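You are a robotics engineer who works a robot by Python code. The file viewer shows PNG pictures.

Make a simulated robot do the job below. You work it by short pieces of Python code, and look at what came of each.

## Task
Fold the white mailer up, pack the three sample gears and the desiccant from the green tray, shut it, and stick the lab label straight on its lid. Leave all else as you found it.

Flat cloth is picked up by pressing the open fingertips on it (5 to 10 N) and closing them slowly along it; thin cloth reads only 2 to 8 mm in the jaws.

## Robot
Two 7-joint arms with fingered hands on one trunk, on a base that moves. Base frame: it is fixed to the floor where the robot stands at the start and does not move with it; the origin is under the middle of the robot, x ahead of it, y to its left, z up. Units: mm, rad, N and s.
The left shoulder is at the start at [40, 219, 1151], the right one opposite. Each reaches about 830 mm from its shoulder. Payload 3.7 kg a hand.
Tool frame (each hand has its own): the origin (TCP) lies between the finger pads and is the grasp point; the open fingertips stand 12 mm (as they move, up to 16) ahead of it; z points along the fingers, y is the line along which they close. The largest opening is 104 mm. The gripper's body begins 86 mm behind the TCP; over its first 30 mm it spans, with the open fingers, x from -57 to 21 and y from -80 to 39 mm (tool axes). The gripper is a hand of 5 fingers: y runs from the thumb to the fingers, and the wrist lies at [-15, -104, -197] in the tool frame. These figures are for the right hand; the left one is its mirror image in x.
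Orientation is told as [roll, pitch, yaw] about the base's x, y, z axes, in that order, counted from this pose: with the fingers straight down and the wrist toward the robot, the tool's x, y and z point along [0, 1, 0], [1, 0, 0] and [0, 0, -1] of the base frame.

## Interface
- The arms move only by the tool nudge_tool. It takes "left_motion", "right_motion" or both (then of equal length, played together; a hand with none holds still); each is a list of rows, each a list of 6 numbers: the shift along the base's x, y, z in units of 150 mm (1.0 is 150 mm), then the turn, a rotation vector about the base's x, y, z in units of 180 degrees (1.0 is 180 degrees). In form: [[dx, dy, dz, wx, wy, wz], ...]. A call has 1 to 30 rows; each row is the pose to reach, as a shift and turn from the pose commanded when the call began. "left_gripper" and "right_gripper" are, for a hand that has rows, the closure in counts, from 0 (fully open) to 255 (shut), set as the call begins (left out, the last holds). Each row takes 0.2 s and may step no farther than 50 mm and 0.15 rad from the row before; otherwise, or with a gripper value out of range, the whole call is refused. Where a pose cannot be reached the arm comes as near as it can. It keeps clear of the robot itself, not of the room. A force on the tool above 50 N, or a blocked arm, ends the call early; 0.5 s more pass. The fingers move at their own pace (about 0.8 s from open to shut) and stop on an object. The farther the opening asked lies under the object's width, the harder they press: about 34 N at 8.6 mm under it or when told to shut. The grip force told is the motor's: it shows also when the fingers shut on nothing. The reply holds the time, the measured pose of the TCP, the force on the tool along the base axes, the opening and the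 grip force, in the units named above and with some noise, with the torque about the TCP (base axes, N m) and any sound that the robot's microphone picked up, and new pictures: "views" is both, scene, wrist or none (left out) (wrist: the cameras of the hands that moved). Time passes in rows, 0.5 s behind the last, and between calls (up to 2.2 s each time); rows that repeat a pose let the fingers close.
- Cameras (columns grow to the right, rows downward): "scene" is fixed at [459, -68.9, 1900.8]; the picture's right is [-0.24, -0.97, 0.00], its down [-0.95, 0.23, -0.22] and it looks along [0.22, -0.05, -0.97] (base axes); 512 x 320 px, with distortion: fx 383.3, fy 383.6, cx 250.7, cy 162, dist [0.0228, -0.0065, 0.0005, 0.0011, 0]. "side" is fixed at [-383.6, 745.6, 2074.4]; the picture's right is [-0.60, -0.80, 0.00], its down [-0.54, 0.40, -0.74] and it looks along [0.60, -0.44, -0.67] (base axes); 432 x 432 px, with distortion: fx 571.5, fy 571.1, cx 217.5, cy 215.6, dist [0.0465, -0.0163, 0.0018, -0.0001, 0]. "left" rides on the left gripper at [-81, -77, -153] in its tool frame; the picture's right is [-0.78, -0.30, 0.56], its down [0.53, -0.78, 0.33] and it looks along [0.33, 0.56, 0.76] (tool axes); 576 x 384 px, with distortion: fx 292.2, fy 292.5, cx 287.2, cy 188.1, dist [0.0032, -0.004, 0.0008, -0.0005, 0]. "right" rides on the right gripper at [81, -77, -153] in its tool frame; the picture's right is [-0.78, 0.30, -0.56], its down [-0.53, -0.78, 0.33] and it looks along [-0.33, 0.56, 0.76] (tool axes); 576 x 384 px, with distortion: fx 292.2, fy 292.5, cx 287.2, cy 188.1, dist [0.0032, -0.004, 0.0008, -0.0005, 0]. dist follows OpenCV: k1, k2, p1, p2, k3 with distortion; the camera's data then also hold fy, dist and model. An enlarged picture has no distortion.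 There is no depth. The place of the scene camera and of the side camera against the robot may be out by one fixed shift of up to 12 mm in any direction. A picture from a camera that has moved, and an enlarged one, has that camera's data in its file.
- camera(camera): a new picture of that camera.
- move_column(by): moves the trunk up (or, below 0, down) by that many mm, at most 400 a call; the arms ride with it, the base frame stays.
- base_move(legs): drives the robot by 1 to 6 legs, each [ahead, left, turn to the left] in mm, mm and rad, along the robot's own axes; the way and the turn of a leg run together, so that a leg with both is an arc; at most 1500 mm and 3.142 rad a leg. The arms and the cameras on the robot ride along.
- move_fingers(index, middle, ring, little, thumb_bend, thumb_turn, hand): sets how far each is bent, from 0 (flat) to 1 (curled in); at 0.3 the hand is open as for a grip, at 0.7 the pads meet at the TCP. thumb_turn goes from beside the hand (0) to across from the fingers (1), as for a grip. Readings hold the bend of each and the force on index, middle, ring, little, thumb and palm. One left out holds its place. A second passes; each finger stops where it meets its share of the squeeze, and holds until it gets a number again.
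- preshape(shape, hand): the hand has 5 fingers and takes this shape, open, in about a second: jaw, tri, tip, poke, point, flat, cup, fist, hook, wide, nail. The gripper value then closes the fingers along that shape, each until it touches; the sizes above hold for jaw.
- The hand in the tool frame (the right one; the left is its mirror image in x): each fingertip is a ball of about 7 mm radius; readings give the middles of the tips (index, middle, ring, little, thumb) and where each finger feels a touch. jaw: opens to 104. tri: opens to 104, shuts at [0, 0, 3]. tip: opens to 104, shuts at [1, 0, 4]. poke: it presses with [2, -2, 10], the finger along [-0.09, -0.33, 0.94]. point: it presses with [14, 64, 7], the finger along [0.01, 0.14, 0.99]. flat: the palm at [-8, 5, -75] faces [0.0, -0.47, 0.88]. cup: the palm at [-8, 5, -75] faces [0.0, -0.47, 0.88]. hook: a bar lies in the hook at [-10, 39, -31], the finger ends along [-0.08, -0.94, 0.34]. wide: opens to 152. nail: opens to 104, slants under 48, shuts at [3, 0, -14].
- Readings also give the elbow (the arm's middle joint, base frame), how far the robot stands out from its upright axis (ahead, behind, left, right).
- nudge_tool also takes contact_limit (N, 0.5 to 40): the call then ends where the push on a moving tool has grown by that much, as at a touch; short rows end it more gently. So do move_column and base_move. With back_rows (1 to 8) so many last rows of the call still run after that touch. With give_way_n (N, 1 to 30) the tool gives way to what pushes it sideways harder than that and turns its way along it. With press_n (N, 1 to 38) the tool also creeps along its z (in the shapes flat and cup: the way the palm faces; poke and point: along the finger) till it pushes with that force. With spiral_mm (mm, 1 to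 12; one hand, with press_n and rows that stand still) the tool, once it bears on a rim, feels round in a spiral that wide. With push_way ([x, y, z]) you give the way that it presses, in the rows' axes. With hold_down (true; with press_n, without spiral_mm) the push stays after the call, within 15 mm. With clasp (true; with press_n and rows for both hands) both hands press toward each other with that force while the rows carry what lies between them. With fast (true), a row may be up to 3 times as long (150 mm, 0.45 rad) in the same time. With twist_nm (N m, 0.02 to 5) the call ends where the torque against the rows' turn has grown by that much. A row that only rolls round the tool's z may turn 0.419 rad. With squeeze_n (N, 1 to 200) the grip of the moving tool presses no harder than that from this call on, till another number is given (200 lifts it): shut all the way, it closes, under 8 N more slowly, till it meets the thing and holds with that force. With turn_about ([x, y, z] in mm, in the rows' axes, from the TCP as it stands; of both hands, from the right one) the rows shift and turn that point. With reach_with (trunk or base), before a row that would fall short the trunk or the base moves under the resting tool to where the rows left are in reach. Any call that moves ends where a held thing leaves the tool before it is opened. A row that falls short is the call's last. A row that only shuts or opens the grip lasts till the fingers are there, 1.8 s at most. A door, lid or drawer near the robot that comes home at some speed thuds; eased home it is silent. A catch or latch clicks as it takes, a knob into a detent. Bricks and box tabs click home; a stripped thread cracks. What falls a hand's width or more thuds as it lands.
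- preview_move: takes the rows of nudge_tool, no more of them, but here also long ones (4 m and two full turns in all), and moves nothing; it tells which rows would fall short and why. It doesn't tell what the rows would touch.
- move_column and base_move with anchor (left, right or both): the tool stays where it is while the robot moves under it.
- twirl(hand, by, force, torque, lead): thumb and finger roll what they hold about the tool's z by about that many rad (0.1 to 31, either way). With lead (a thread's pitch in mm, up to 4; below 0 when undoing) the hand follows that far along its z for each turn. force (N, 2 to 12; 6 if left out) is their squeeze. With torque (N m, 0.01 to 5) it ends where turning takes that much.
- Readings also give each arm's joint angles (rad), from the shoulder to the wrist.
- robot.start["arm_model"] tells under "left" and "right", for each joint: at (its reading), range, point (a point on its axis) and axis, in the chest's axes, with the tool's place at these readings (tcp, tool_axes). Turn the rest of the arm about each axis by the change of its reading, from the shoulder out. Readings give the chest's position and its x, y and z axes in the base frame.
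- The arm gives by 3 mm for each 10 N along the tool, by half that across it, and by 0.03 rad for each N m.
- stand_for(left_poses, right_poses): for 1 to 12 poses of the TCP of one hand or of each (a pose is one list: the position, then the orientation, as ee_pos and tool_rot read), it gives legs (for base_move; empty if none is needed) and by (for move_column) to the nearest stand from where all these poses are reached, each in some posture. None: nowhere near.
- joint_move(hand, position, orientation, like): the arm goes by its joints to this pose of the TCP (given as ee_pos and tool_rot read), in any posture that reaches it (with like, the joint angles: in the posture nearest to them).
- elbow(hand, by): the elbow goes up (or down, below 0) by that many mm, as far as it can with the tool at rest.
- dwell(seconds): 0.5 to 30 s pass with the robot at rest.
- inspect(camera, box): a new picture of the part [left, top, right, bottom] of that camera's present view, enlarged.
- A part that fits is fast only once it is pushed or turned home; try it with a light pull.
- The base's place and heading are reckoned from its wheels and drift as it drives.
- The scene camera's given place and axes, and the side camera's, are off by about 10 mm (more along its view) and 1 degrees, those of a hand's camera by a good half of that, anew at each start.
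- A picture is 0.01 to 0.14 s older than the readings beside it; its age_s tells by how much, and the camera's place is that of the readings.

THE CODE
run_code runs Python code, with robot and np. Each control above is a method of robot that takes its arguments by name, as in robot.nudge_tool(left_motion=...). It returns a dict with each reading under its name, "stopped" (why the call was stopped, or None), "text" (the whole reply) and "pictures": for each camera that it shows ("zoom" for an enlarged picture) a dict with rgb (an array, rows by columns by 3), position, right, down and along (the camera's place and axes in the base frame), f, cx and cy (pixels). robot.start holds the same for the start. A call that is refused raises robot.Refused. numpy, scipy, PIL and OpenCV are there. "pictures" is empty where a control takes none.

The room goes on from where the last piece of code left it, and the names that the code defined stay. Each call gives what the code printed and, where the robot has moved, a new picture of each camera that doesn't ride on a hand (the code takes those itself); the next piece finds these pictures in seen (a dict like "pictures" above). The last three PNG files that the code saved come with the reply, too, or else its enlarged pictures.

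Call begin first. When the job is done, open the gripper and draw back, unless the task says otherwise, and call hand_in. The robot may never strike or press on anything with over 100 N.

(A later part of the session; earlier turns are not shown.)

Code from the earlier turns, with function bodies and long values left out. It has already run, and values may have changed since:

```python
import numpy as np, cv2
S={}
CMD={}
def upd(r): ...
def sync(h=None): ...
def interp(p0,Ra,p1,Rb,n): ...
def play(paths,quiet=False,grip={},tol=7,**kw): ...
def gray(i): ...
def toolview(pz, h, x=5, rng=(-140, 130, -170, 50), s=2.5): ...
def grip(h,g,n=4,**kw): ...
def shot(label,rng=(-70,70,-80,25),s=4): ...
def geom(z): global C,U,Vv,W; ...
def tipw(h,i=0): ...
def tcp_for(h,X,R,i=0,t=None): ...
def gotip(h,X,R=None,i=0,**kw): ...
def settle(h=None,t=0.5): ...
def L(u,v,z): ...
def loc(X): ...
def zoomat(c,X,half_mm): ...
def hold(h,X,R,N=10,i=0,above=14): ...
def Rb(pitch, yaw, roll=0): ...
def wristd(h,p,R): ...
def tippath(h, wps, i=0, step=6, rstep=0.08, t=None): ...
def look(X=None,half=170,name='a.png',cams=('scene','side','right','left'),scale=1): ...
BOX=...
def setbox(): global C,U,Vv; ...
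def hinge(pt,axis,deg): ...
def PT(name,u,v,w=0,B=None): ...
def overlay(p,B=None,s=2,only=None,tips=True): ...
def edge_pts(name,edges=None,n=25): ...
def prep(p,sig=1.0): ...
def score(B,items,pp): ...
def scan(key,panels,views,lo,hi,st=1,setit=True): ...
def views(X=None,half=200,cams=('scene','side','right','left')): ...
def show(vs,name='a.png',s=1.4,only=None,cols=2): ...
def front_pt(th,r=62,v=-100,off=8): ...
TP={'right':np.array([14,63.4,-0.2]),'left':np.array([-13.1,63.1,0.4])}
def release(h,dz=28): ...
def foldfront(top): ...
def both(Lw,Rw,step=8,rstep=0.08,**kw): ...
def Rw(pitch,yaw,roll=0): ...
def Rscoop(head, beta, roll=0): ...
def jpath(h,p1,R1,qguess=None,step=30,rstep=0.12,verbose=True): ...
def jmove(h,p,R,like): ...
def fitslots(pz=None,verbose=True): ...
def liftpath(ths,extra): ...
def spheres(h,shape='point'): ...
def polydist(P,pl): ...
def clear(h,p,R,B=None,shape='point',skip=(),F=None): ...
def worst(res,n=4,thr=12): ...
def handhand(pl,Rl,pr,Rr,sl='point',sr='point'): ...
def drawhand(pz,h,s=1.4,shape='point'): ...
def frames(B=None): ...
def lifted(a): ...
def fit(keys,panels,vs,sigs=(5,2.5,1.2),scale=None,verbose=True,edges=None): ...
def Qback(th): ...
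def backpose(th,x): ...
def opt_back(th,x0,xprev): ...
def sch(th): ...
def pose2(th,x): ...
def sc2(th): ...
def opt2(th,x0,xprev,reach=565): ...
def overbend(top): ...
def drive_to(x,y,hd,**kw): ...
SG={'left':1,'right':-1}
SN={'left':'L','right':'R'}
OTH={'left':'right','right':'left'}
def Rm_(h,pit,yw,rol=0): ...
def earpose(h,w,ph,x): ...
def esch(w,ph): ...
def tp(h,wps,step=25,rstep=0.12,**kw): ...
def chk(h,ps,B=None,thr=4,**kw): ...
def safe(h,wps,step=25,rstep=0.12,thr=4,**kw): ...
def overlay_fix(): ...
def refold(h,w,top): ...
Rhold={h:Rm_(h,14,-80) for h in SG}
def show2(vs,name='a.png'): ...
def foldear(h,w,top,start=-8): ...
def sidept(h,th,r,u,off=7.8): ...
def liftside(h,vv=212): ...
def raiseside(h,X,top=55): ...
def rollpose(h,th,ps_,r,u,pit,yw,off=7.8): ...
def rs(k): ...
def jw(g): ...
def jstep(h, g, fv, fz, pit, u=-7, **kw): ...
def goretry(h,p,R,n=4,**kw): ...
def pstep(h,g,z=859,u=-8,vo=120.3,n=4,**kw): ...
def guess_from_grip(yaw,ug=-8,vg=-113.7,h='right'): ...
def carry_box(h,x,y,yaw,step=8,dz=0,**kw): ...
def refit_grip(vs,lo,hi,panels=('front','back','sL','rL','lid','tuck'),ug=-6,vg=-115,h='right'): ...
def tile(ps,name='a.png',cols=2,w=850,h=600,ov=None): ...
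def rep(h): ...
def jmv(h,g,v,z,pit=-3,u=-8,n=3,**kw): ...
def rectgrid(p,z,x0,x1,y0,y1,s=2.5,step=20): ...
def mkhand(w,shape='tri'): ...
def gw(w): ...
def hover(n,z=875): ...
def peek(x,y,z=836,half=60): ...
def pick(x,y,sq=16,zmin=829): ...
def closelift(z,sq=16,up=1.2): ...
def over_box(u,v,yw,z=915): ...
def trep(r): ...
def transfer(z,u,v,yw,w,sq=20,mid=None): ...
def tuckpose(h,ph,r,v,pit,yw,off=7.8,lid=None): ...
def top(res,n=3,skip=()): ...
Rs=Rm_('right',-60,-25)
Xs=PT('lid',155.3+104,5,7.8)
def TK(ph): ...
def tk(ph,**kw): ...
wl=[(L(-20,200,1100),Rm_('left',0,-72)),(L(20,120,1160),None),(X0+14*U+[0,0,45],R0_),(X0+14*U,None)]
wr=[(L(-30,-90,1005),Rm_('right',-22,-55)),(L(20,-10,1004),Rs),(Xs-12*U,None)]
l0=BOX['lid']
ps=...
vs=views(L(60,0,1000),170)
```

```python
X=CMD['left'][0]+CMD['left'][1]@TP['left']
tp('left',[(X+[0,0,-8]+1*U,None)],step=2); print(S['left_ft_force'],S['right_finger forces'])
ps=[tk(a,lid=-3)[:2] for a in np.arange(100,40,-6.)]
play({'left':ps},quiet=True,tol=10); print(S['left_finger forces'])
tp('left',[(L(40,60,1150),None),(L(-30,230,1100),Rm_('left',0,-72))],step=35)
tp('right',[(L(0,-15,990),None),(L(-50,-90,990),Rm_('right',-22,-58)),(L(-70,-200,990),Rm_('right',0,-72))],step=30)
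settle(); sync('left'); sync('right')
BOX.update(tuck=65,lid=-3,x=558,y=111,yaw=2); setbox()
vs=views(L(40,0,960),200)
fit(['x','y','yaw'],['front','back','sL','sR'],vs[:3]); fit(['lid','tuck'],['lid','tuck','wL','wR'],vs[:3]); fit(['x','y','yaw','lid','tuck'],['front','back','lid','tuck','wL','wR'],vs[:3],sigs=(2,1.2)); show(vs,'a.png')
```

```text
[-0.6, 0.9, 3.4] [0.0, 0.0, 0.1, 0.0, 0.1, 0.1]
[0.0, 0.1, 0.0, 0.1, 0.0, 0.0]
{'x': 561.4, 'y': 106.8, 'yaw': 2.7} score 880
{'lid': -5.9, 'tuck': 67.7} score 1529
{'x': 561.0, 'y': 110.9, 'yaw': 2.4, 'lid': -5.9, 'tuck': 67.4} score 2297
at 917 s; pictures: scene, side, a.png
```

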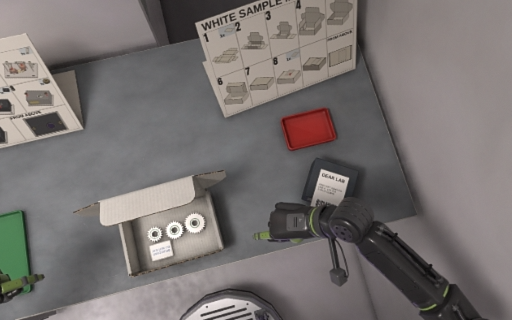

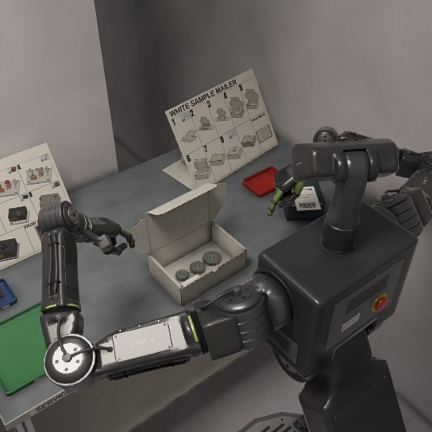

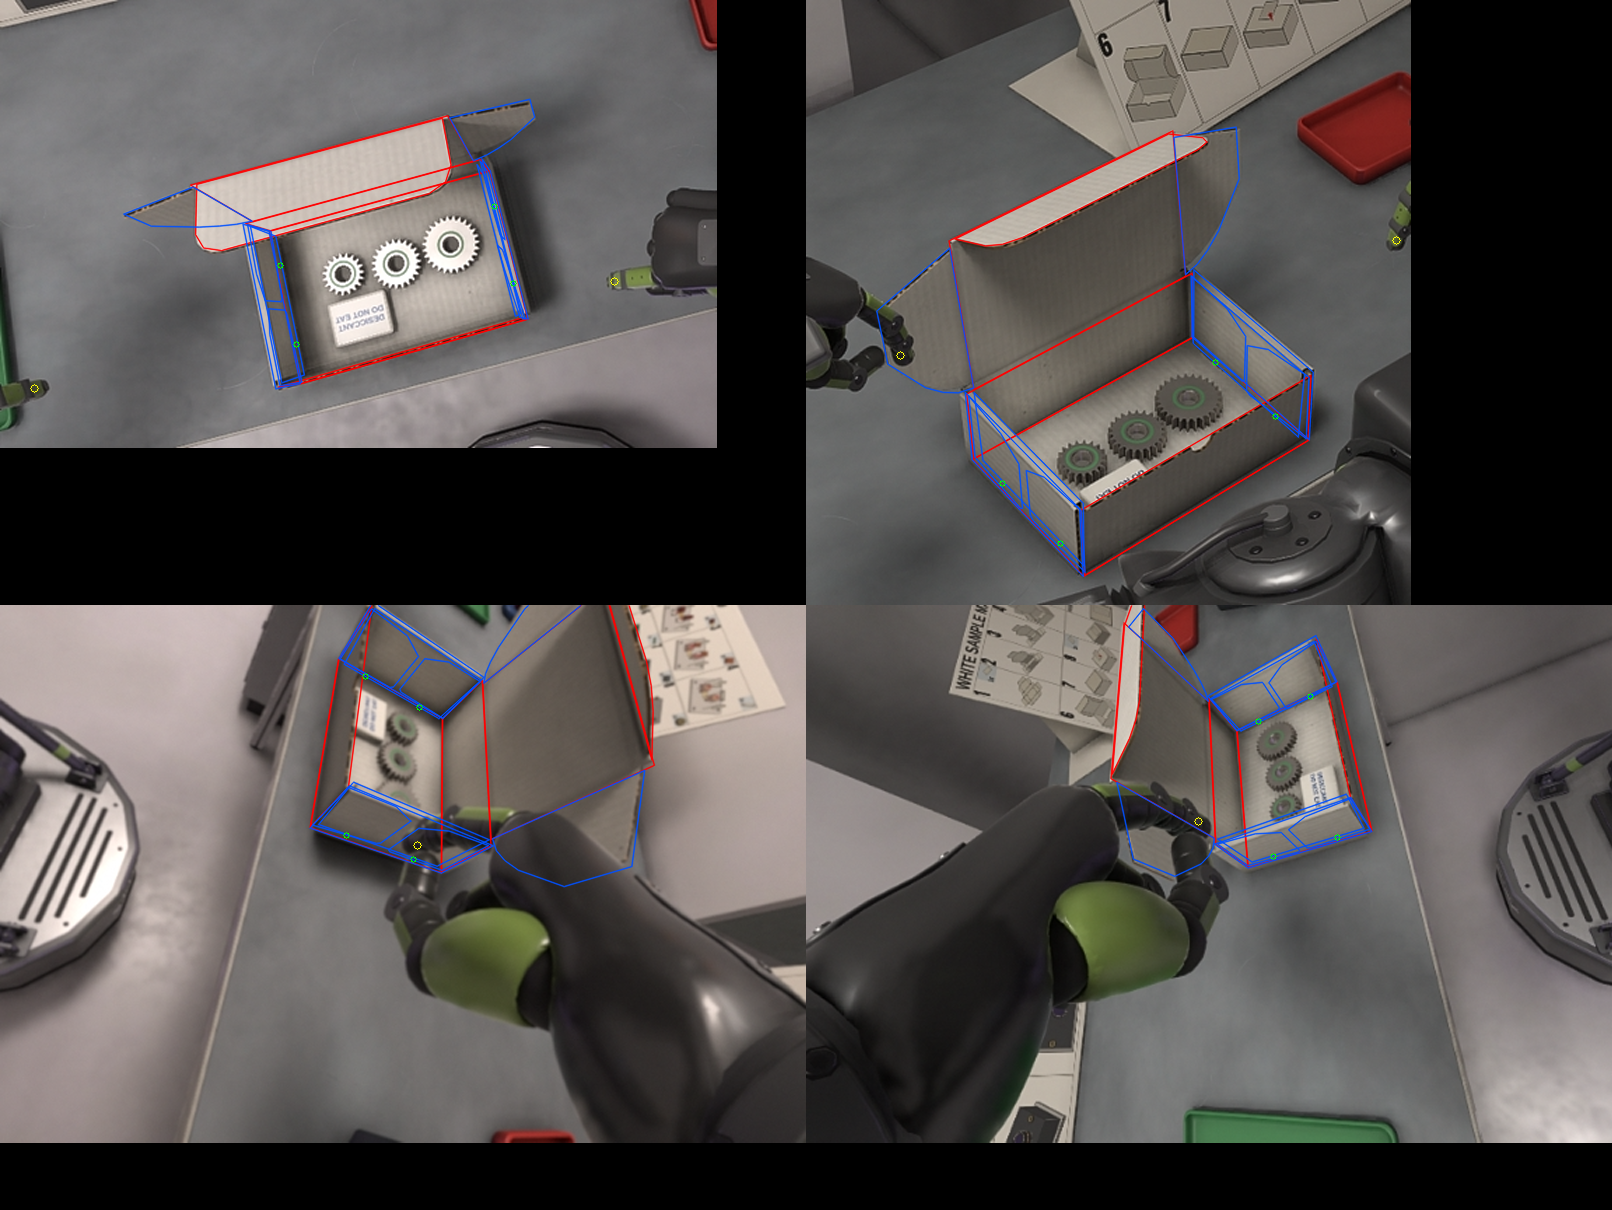

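```python
def wingpose(h,ph,r,uf,pit,yw,lid,off=7.8):
    n=SN[h]; B=dict(BOX,**{'w'+n:ph,'lid':lid}); X=PT('w'+n,uf,SG[h]*(107+r),-off,B); R=Rm_(h,pit,yw); return X-R@TP[h],R,B
def lidpred(ph): return np.interp(ph,[0,25,45,70,90,115],[-5.9,2,3,-1,-4,-8])
Xh=L(-42,-15,829); ph_=Xh-Rhold['right']@TP['right']; print(top(clear('right',ph_,Rm_('right',14,-80)),5))
Rh=Rm_('right',14,-80); ph_=Xh-Rh@TP['right']
for ph in (0,20,45,70,95,115):
    best=[]
    for pit in (-45,-30,-15):
        for yw in (-115,-105,-95,-80,-65,-50):
            p,R,B=wingpose('left',ph,55,228,pit,yw,lidpred(ph)); c=clear('left',p,R,B)
            m=min(x for k,x in c.items() if k[0] not in('idx3','idx2')); m2=min(x for k,x in c.items() if k[0]=='idx2')
            wd=wristd('left',p,R)
            if wd<590: best.append((round(min(m,m2+8)),pit,yw,round(wd),handhand(p,R,ph_,Rh)[0]))
    print(ph,sorted(best)[::-1][:7])
```

```text
[(0, 'idx3', 'base'), (2, 'th1', 'front'), (2, 'idx3', 'table'), (6, 'th2', 'front'), (7, 'th1', 'rR')]
0 [(4, -30, -80, 575, 210), (1, -45, -50, 479, 209), (0, -15, -50, 448, 209), (0, -30, -50, 455, 209), (0, -30, -65, 515, 209), (0, -45, -65, 539, 210), (-2, -15, -65, 502, 209)]
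20 [(10, -30, -80, 550, 198), (10, -45, -80, 576, 198), (9, -15, -95, 582, 198), (7, -30, -65, 490, 198), (7, -45, -65, 516, 198), (5, -15, -80, 530, 198), (3, -30, -50, 431, 198)]
45 [(16, -30, -95, 581, 180), (15, -15, -105, 587, 180), (15, -45, -80, 552, 180), (14, -15, -95, 556, 180), (14, -30, -80, 525, 180), (13, -15, -80, 504, 180), (12, -30, -65, 466, 180)]
70 [(19, -45, -80, 536, 161), (18, -30, -95, 566, 161), (17, -30, -80, 509, 161), (17, -45, -65, 477, 161), (16, -15, -95, 541, 161), (16, -15, -105, 573, 161), (15, -15, -80, 489, 161)]
95 [(21, -45, -80, 526, 140), (20, -45, -65, 467, 140), (20, -45, -95, 584, 141), (19, -30, -80, 500, 140), (19, -30, -95, 558, 140), (18, -30, -65, 440, 140), (18, -45, -50, 410, 140)]
115 [(21, -45, -50, 410, 126), (21, -45, -65, 466, 126), (20, -45, -80, 526, 126), (19, -30, -50, 383, 126), (19, -30, -65, 441, 126), (19, -30, -80, 501, 126), (19, -45, -95, 585, 126)]
at 917 s; pictures: none, as the robot has not moved
```

```python
B0=L(-458,0,0); drive_to(B0[0],B0[1],BOX['yaw'],anchor='both')
r=upd(robot.move_column(by=-45,anchor='both')); settle(); sync('left'); sync('right')
Rh=Rm_('right',16,-86); Xh=L(-39,-12,829); ph_=Xh-Rh@TP['right']; print(top(clear('right',ph_,Rh),5))
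safe('right',[(L(-60,-90,960),Rm_('right',10,-80)),(L(-42,-12,945),Rh),(L(-39,-12,862),None)],thr=3)
hold('right',Xh,Rh,N=12)
def WG(h,ph,dl=0):
    return wingpose(h,ph,np.interp(ph,[0,30,115],[58,54,54]),230,-30,np.interp(ph,[0,45,115],[-86,-82,-62]),lidpred(ph)+dl)
def wing_approach(h):
    p,R,B=WG(h,0); X0=p+R@TP[h]; sv=SG[h]*Vv
    safe(h,[(X0+60*sv-60*U+[0,0,20],Rm_(h,-20,-78)),(X0+50*sv+14*U,R),(X0+14*U,None)],step=30,thr=3)
wing_approach('left')
for a in (0,20,45,80,115):
    p,R,B=WG('left',a); print(a,round(wristd('left',p,R)),top(clear('left',p,R,B),3))
vs=views(L(60,90,960),170); show(vs,'a.png')
```

```text
None [101.2, 95.5, 0.041] [105.4, 94.4, 1225.4]
[(0, 'idx3', 'base'), (2, 'idx3', 'table'), (11, 'wc', 'tuck'), (12, 'th1', 'rR'), (13, 'idx2', 'base')]
 path check right clear
t=929.5 stopped=None
 right p=[535.0, 37.5, 846.1] rpy=[-0.004, 0.255, 1.537] F=[-0.7, -2.7, 11.9] w=96.2 g=0.0 ff=[11.2, 0.0, 0.0, 0.1, 0.0, 0.1]
  | left_mean force: [0.1, -0.13, 0.07]
  | right_mean force: [-0.19, -2.36, 9.94]
  | right_still pressing with: 12
  | right_touch: [[11.9, 68.1, 4.2], -, -, -, -]
  | right joints allow a turn about the tool's z of: [1.745, -2.618]
 hold at [-38.56 -11.67 830.39]
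 path check left clear
0 566 [(-2, 'idx2', 'wL'), (-2, 'idx3', 'wL'), (10, 'idx1', 'wL')]
20 533 [(-1, 'idx3', 'wL'), (2, 'idx2', 'wL'), (13, 'idx1', 'wL')]
45 499 [(-1, 'idx3', 'wL'), (7, 'idx2', 'wL'), (19, 'idx1', 'wL')]
80 438 [(0, 'idx3', 'wL'), (9, 'idx2', 'wL'), (25, 'idx1', 'wL')]
115 393 [(0, 'idx3', 'wL'), (11, 'idx2', 'wL'), (30, 'idx1', 'wL')]
at 932 s; pictures: scene, side, a.png
```

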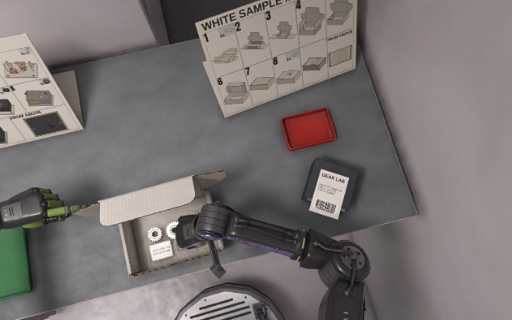

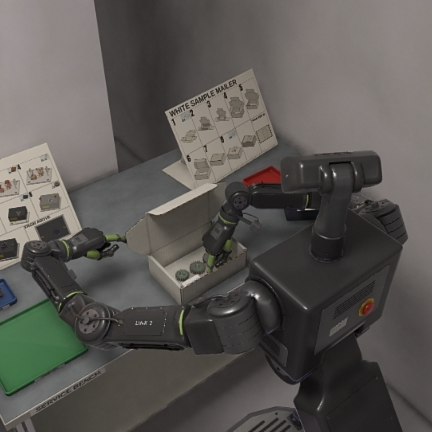

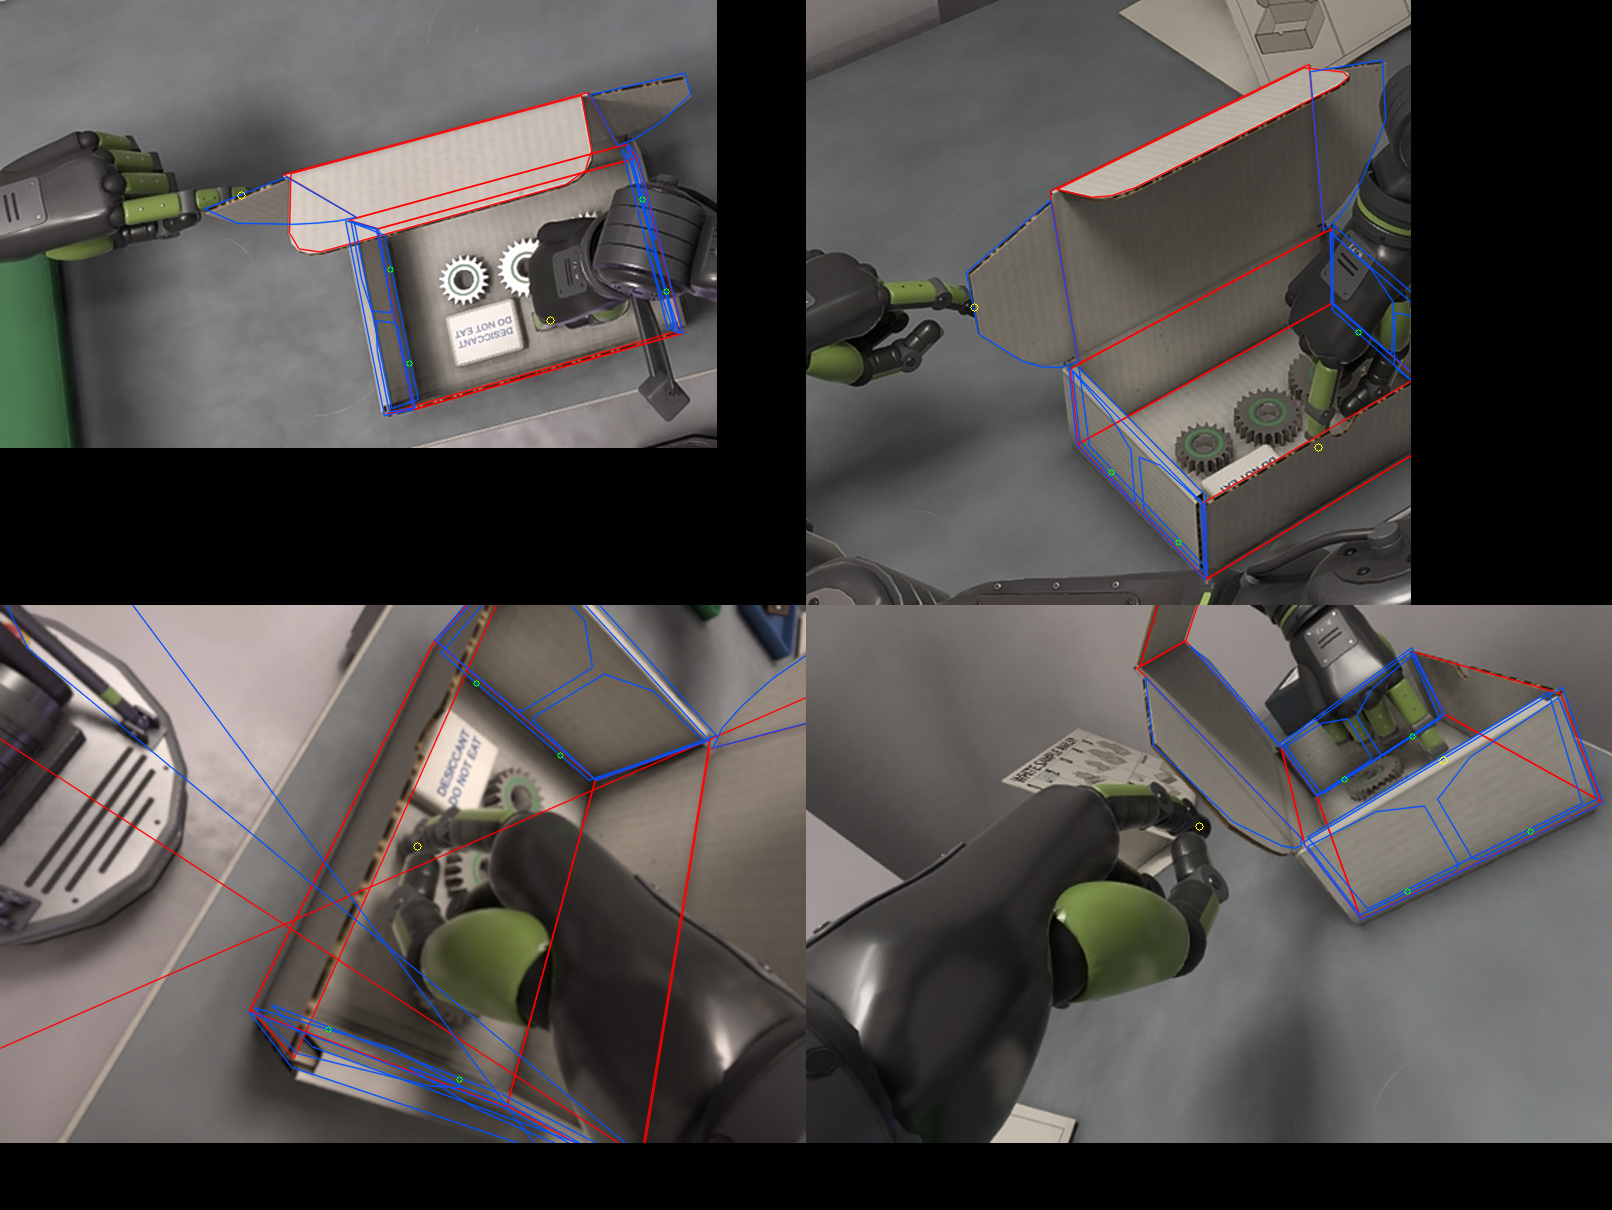

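```python
def wing_play(h,a0,a1,dl=0):
    ps=[WG(h,a,dl)[:2] for a in np.linspace(a0,a1,int(abs(a1-a0)/3.5)+1)]
    r=play({h:interp(*CMD[h],*ps[0],3)+ps[1:]},tol=10,quiet=True); print(a1,loc(tipw(h)),S[h+'_ft_force'],S[h+'_finger forces'],r.get(h+'_touch'),'other',S[OTH[h]+'_ft_force'])
wing_play('left',0,50)
BOX.update(wL=50,lid=1)
vs=views(L(60,90,960),170); fit(['lid','wL'],['lid','tuck','wL'],[vs[0],vs[1],vs[3]]); show(vs,'a.png')
```

```text
50 [ 36.11 147.45 972.18] [1.9, 1.3, 0.3] [1.8, 0.0, 0.0, 0.1, 0.0, 0.0] [[-19.8, 68.0, 4.3], None, None, None, None] other [-1.4, -3.4, 10.9]
{'lid': 5.4, 'wL': 49.5} score 1323
at 936 s; pictures: scene, side, a.png
```

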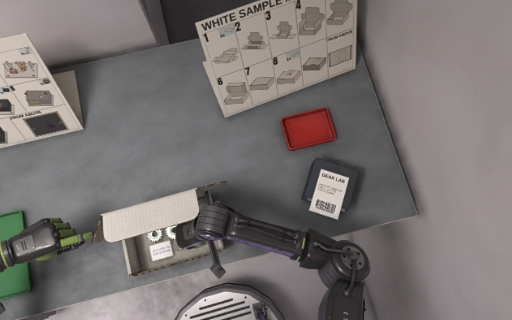

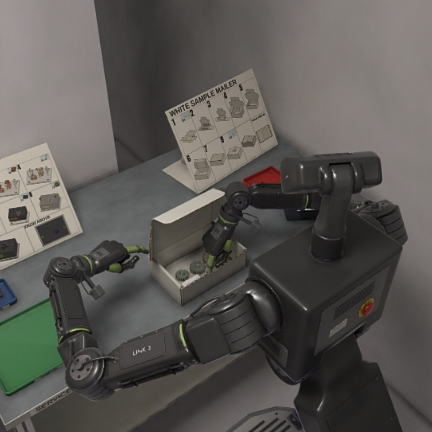

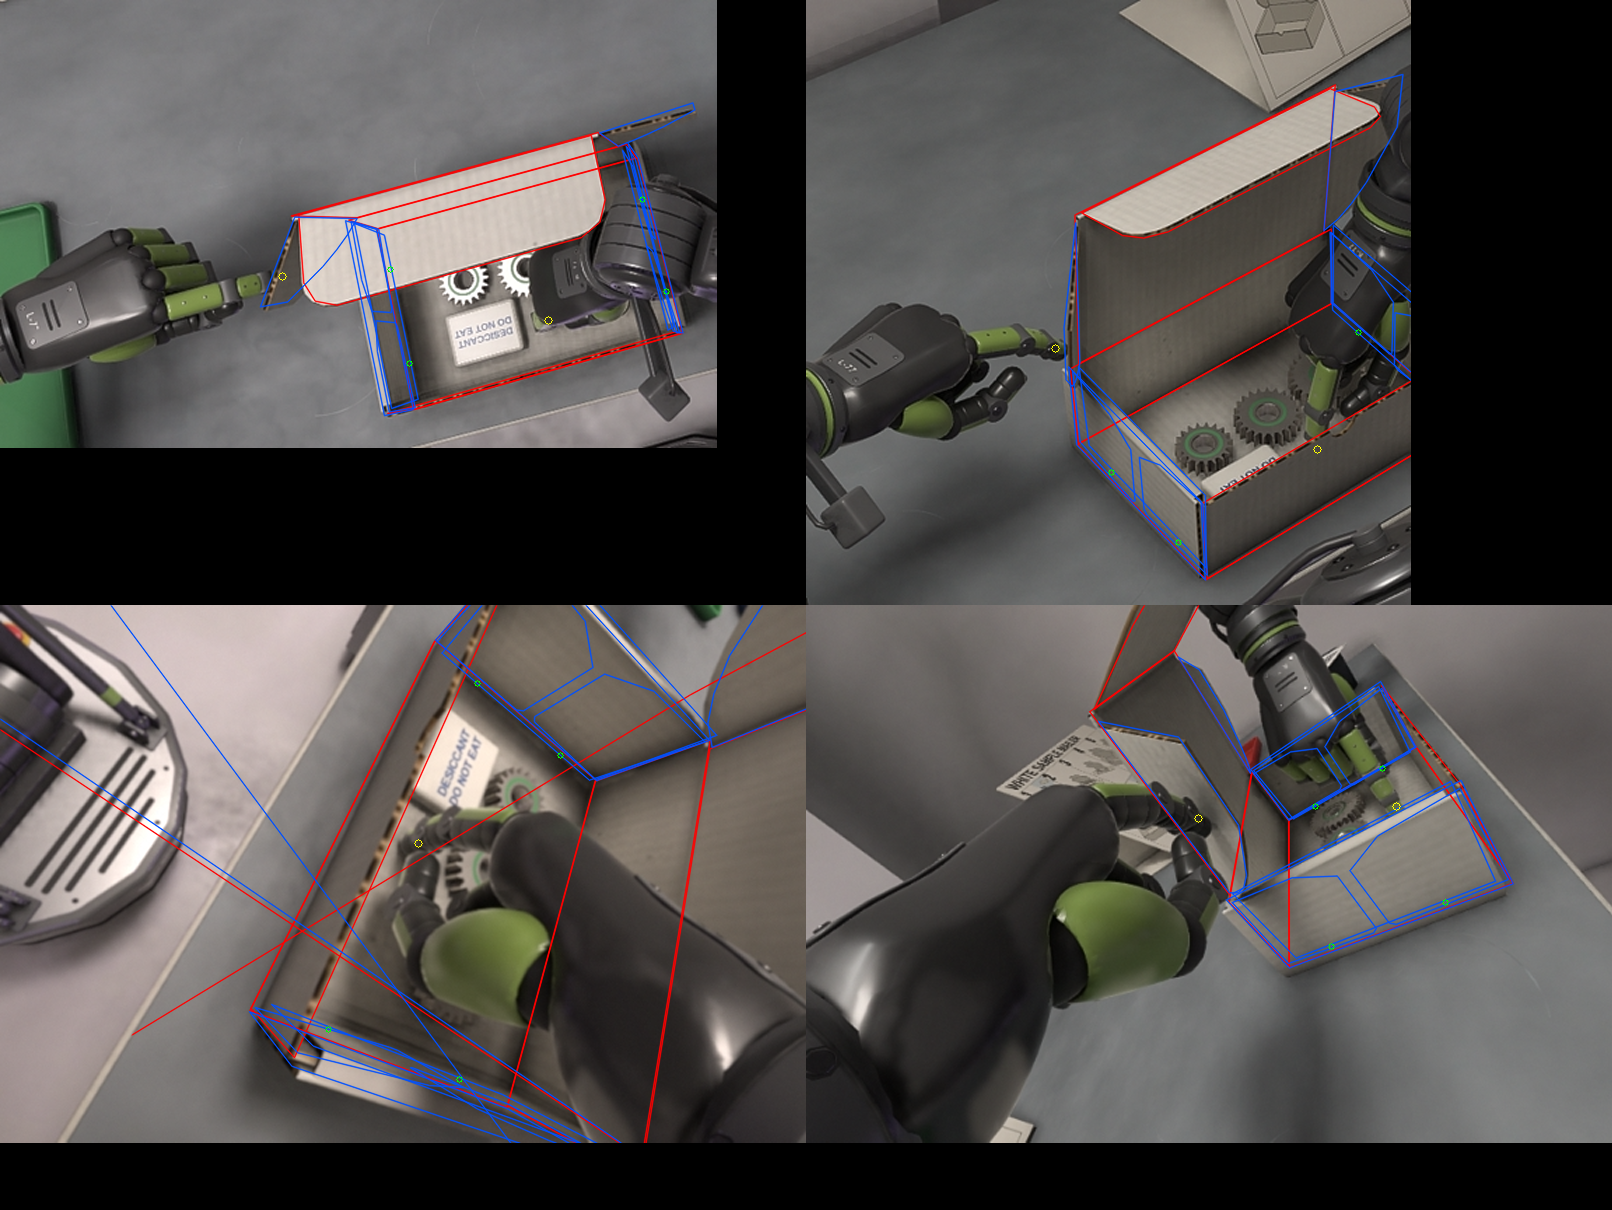

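```python
def lidpred(ph): return np.interp(ph,[0,25,50,70,90,120],[-5.9,2,4,1,-2,-6])
wing_play('left',53,118)
BOX.update(wL=116,lid=-4)
vs=views(L(60,70,960),170); fit(['lid','wL'],['lid','tuck','wL'],[vs[0],vs[1],vs[3]]); show(vs,'a.png')
```

```text
118 [ 31.51  91.49 979.93] [-0.2, 2.1, 1.9] [1.9, 0.0, 0.0, 0.1, 0.0, 0.0] [[-10.1, 67.9, 5.4], None, None, None, None] other [-1.1, -3.4, 12.5]
{'lid': -0.7, 'wL': 119.2} score 1106
at 941 s; pictures: scene, side, a.png
```

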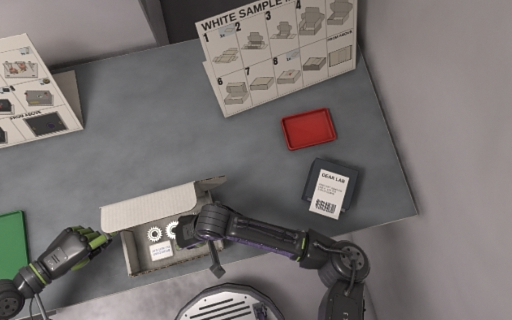

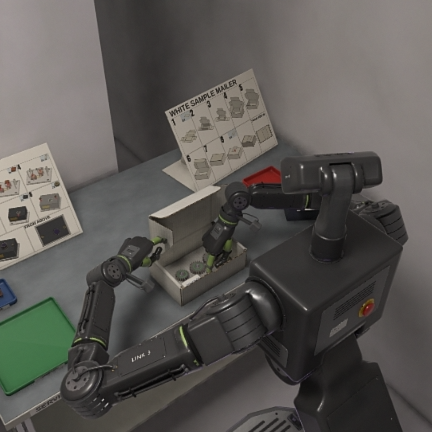

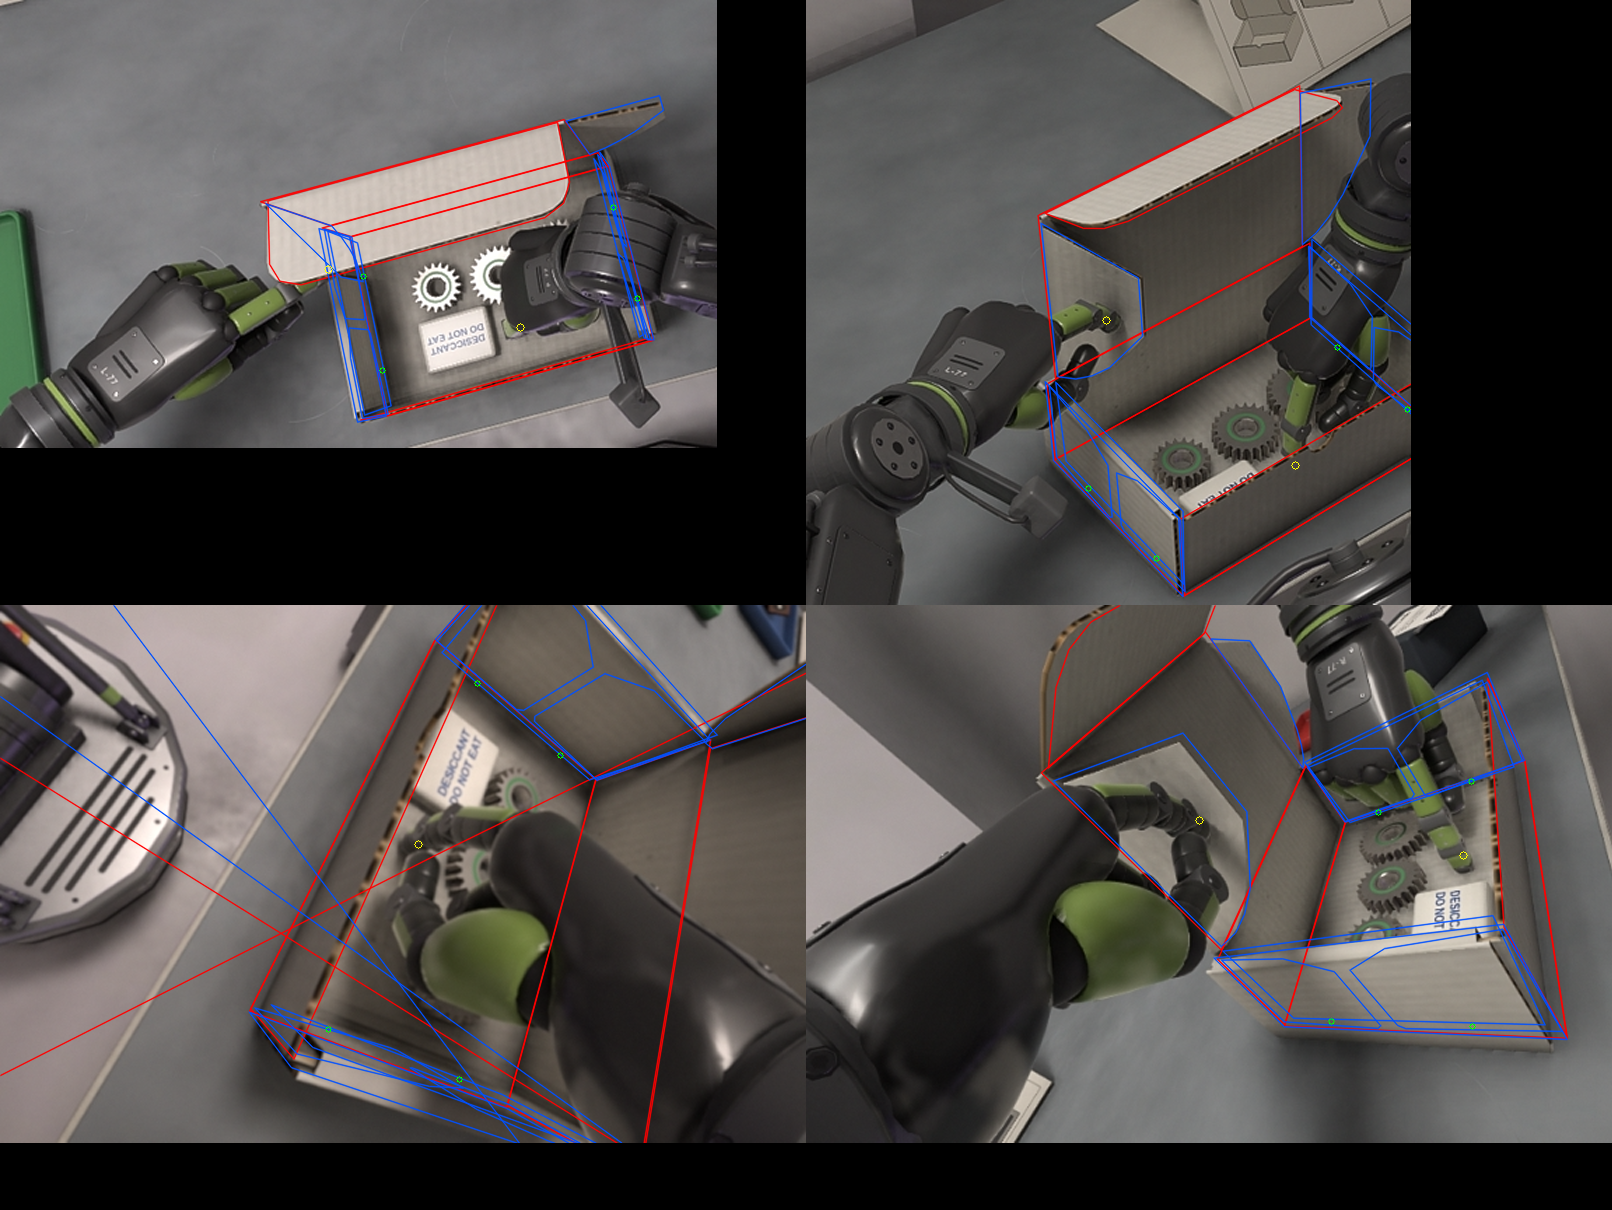

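```python
wing_play('left',115,55,dl=0)
tp('left',[(L(-10,210,985),Rm_('left',-15,-75))],step=25)
release('right',dz=30)
tp('right',[(L(-48,-20,945),None),(L(-70,-110,960),Rm_('right',5,-78)),(L(-60,-215,985),Rm_('right',-15,-75))],step=30)
settle(); sync('left'); sync('right')
BOX.update(wL=78,lid=-2,tuck=66)
vs=views(L(40,0,960),200)
fit(['lid','tuck','wL','wR'],['lid','tuck','wL','wR'],vs); fit(['x','y','yaw','lid','tuck','wL'],['front','back','lid','tuck','wL','wR'],vs[:3],sigs=(2,1.2)); show(vs,'a.png')
```

```text
55 [ 32.44 145.25 970.27] [0.5, 0.2, -0.6] [0.0, 0.1, 0.1, 0.0, 0.0, 0.0] None other [-0.1, -3.5, 12.4]
{'lid': -0.9, 'tuck': 62.3, 'wL': 80.7, 'wR': -3.7} score 2453
{'x': 561.8, 'y': 111.1, 'yaw': 2.5, 'lid': -0.5, 'tuck': 61.8, 'wL': 81.3} score 2589
at 952 s; pictures: scene, side, a.png
```

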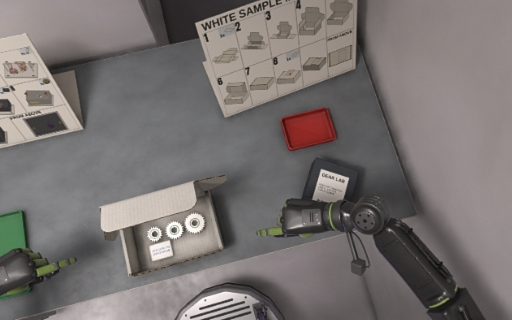

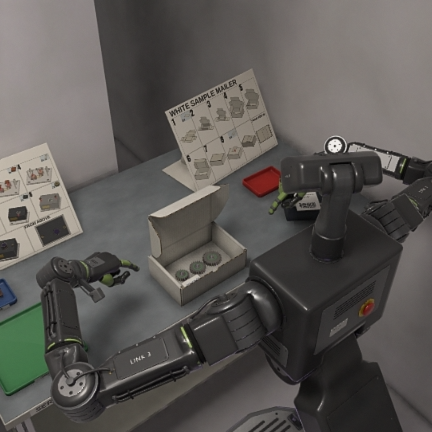

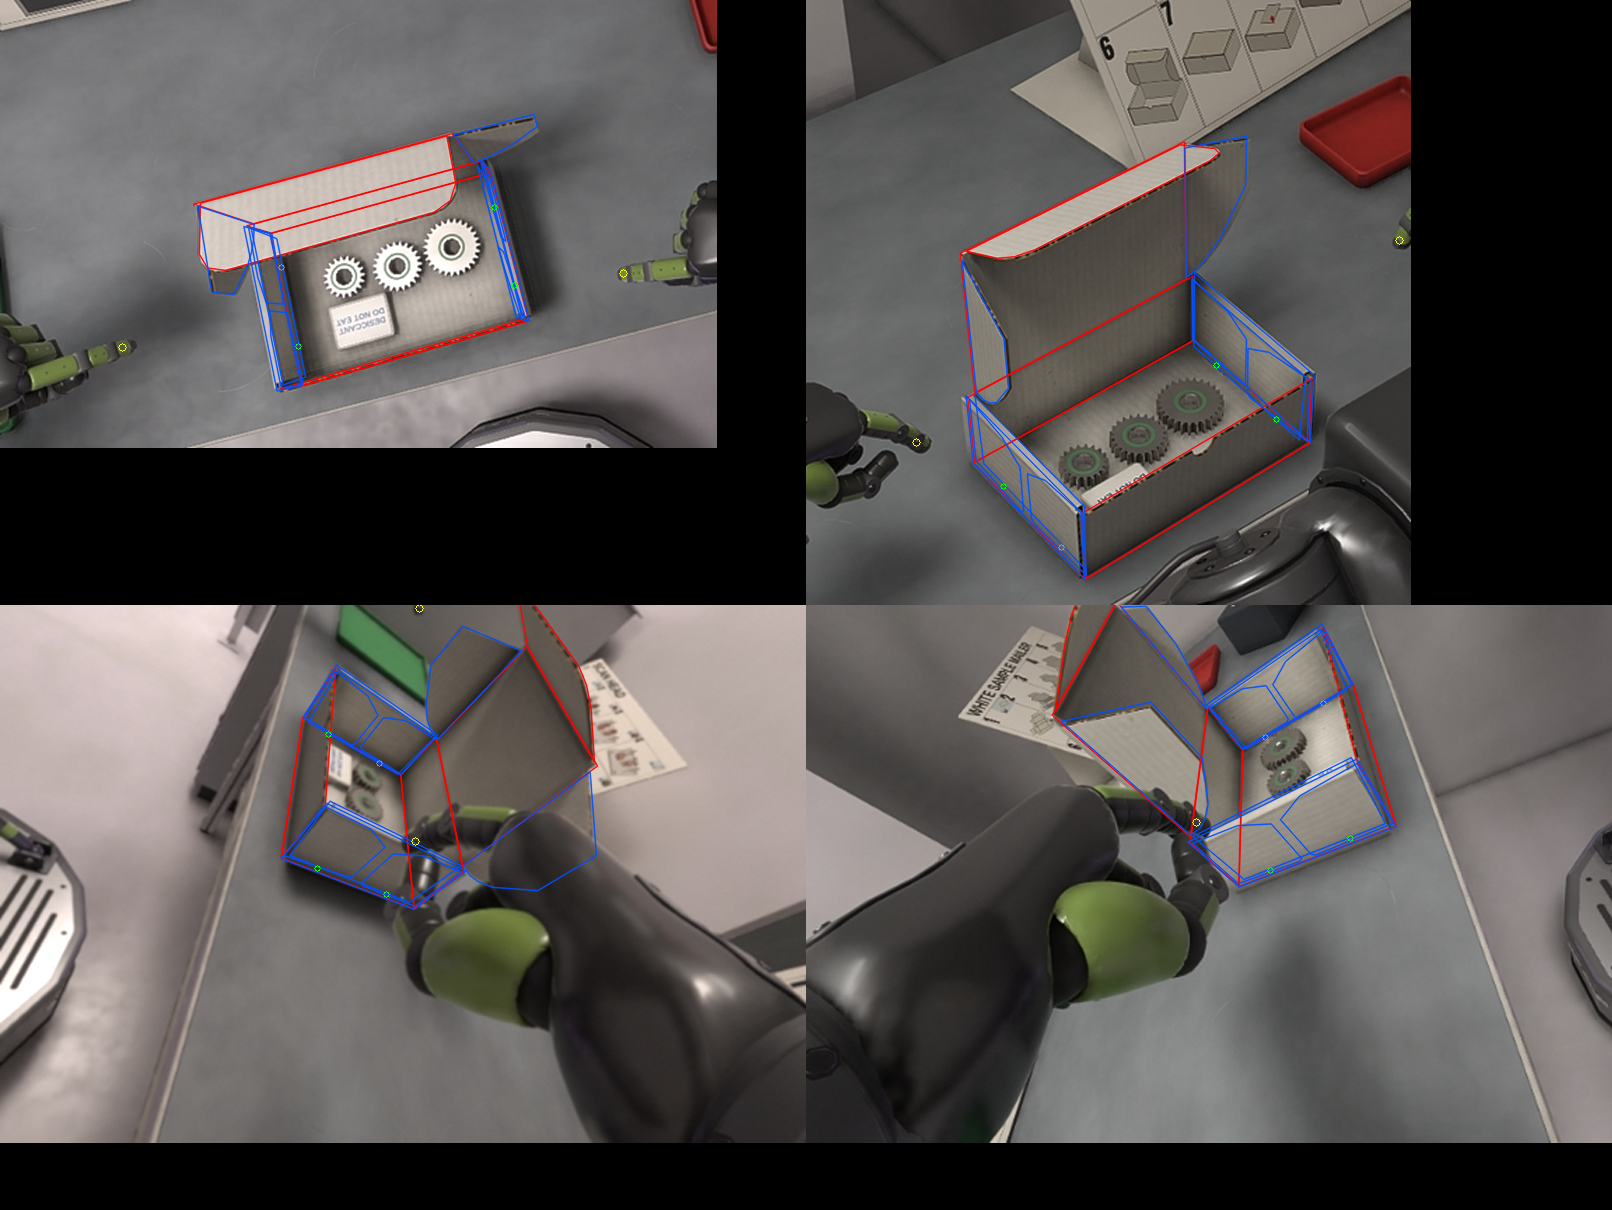

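```python
Bt=dict(BOX,lid=6); F_=frames(Bt); best=[]
def lidpred(ph): return np.interp(ph,[0,25,50,70,90,120],[-0.5,5,6.5,4,1,-2])
pr,Rr,_=WG('right',118)
for u in (-44,-38):
  for v in (-30,-12):
    for pit in (10,20):
      for yw in (-85,-70,-55):
        R=Rm_('left',pit,yw); p=L(u,v,829)-R@TP['left']; c=clear('left',p,R,F=F_)
        t=top({k:x for k,x in c.items() if k[1] not in('base','table')},2); best.append((t[0][0],u,v,pit,yw,t,round(wristd('left',p,R)),handhand(p,R,pr,Rr)[0]))
for b in sorted(best)[::-1][:6]: print(b)
```

```text
(1, -38, -12, 10, -70, [(1, 'th1', 'front'), (7, 'th2', 'front')], 398, 108)
(1, -38, -30, 10, -70, [(1, 'th1', 'front'), (7, 'th2', 'front')], 403, 93)
(-2, -38, -12, 20, -55, [(-2, 'th1', 'front'), (-1, 'th2', 'front')], 397, 98)
(-2, -38, -30, 20, -55, [(-2, 'th1', 'front'), (-1, 'th2', 'front')], 404, 83)
(-5, -44, -12, 10, -70, [(-5, 'th1', 'front'), (1, 'th2', 'front')], 393, 110)
(-5, -44, -30, 10, -70, [(-5, 'th1', 'front'), (1, 'th2', 'front')], 398, 96)
at 952 s; pictures: none, as the robot has not moved
```

```python
best=[]
for u in (-36,-30,-25):
  for v in (-28,):
    for pit in (0,8,16):
      for yw in (-82,-74,-66,-58):
        R=Rm_('left',pit,yw); p=L(u,v,829)-R@TP['left']; c=clear('left',p,R,F=F_)
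        t=top({k:x for k,x in c.items() if k[1] not in('base','table')},3); best.append((t[0][0],u,v,pit,yw,t,round(wristd('left',p,R)),handhand(p,R,pr,Rr)[0]))
for b in sorted(best)[::-1][:6]: print(b)
```

```text
(8, -25, -28, 8, -66, [(8, 'th1', 'front'), (14, 'wc', 'tuck'), (14, 'th2', 'front')], 403, 95)
(7, -36, -28, 8, -74, [(7, 'th1', 'front'), (8, 'wc', 'tuck'), (9, 'wr', 'wL')], 410, 95)
(5, -36, -28, 0, -74, [(5, 'th1', 'front'), (10, 'wr', 'wL'), (11, 'wc', 'wL')], 404, 109)
(4, -25, -28, 16, -58, [(4, 'wc', 'tuck'), (5, 'th1', 'front'), (10, 'th2', 'front')], 407, 85)
(4, -25, -28, 0, -66, [(4, 'th1', 'front'), (11, 'th2', 'front'), (18, 'wr', 'wL')], 394, 108)
(4, -30, -28, 0, -74, [(4, 'wr', 'wL'), (6, 'wc', 'wL'), (11, 'th1', 'front')], 409, 106)
at 952 s; pictures: none, as the robot has not moved
```

```python
Rh=Rm_('left',8,-72); Xh=L(-33,-28,829)
safe('left',[(L(-80,120,965),Rm_('left',0,-72)),(L(-55,-20,945),Rh),(L(-35,-28,915),None),(L(-33,-28,862),None)],thr=3)
hold('left',Xh,Rh,N=12)
wing_approach('right')
wing_play('right',-2,50)
BOX.update(wR=50,lid=7)
vs=views(L(60,-70,960),170); fit(['lid','wR'],['lid','tuck','wR'],vs[:3]); show(vs,'a.png')
```

```text
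path check left clear
t=961.4 stopped=None
 left p=[522.8, 143.5, 836.3] rpy=[-0.005, 0.112, -1.223] F=[-1.9, 3.9, 11.7] w=95.9 g=0.0 ff=[11.3, 0.0, 0.0, 0.0, 0.1, 0.0]
  | left_mean force: [-1.67, 2.95, 10.18]
  | left_still pressing with: 12
  | left_touch: [[-14.4, 66.7, 5.7], -, -, -, -]
  | right_mean force: [-0.06, 0.09, -0.29]
  | left joints allow a turn about the tool's z of: [2.967, -1.571]
 hold at [-33.44 -27.73 829.3 ]
 path check right clear
50 [  33.63 -150.07  970.08] [1.7, -1.8, -0.2] [2.4, 0.0, 0.0, 0.0, 0.1, 0.0] [[19.1, 68.8, 5.3], None, None, None, None] other [-0.9, -0.6, 12.9]
{'lid': 9.8, 'wR': 51.3} score 1797
at 968 s; pictures: scene, side, a.png
```

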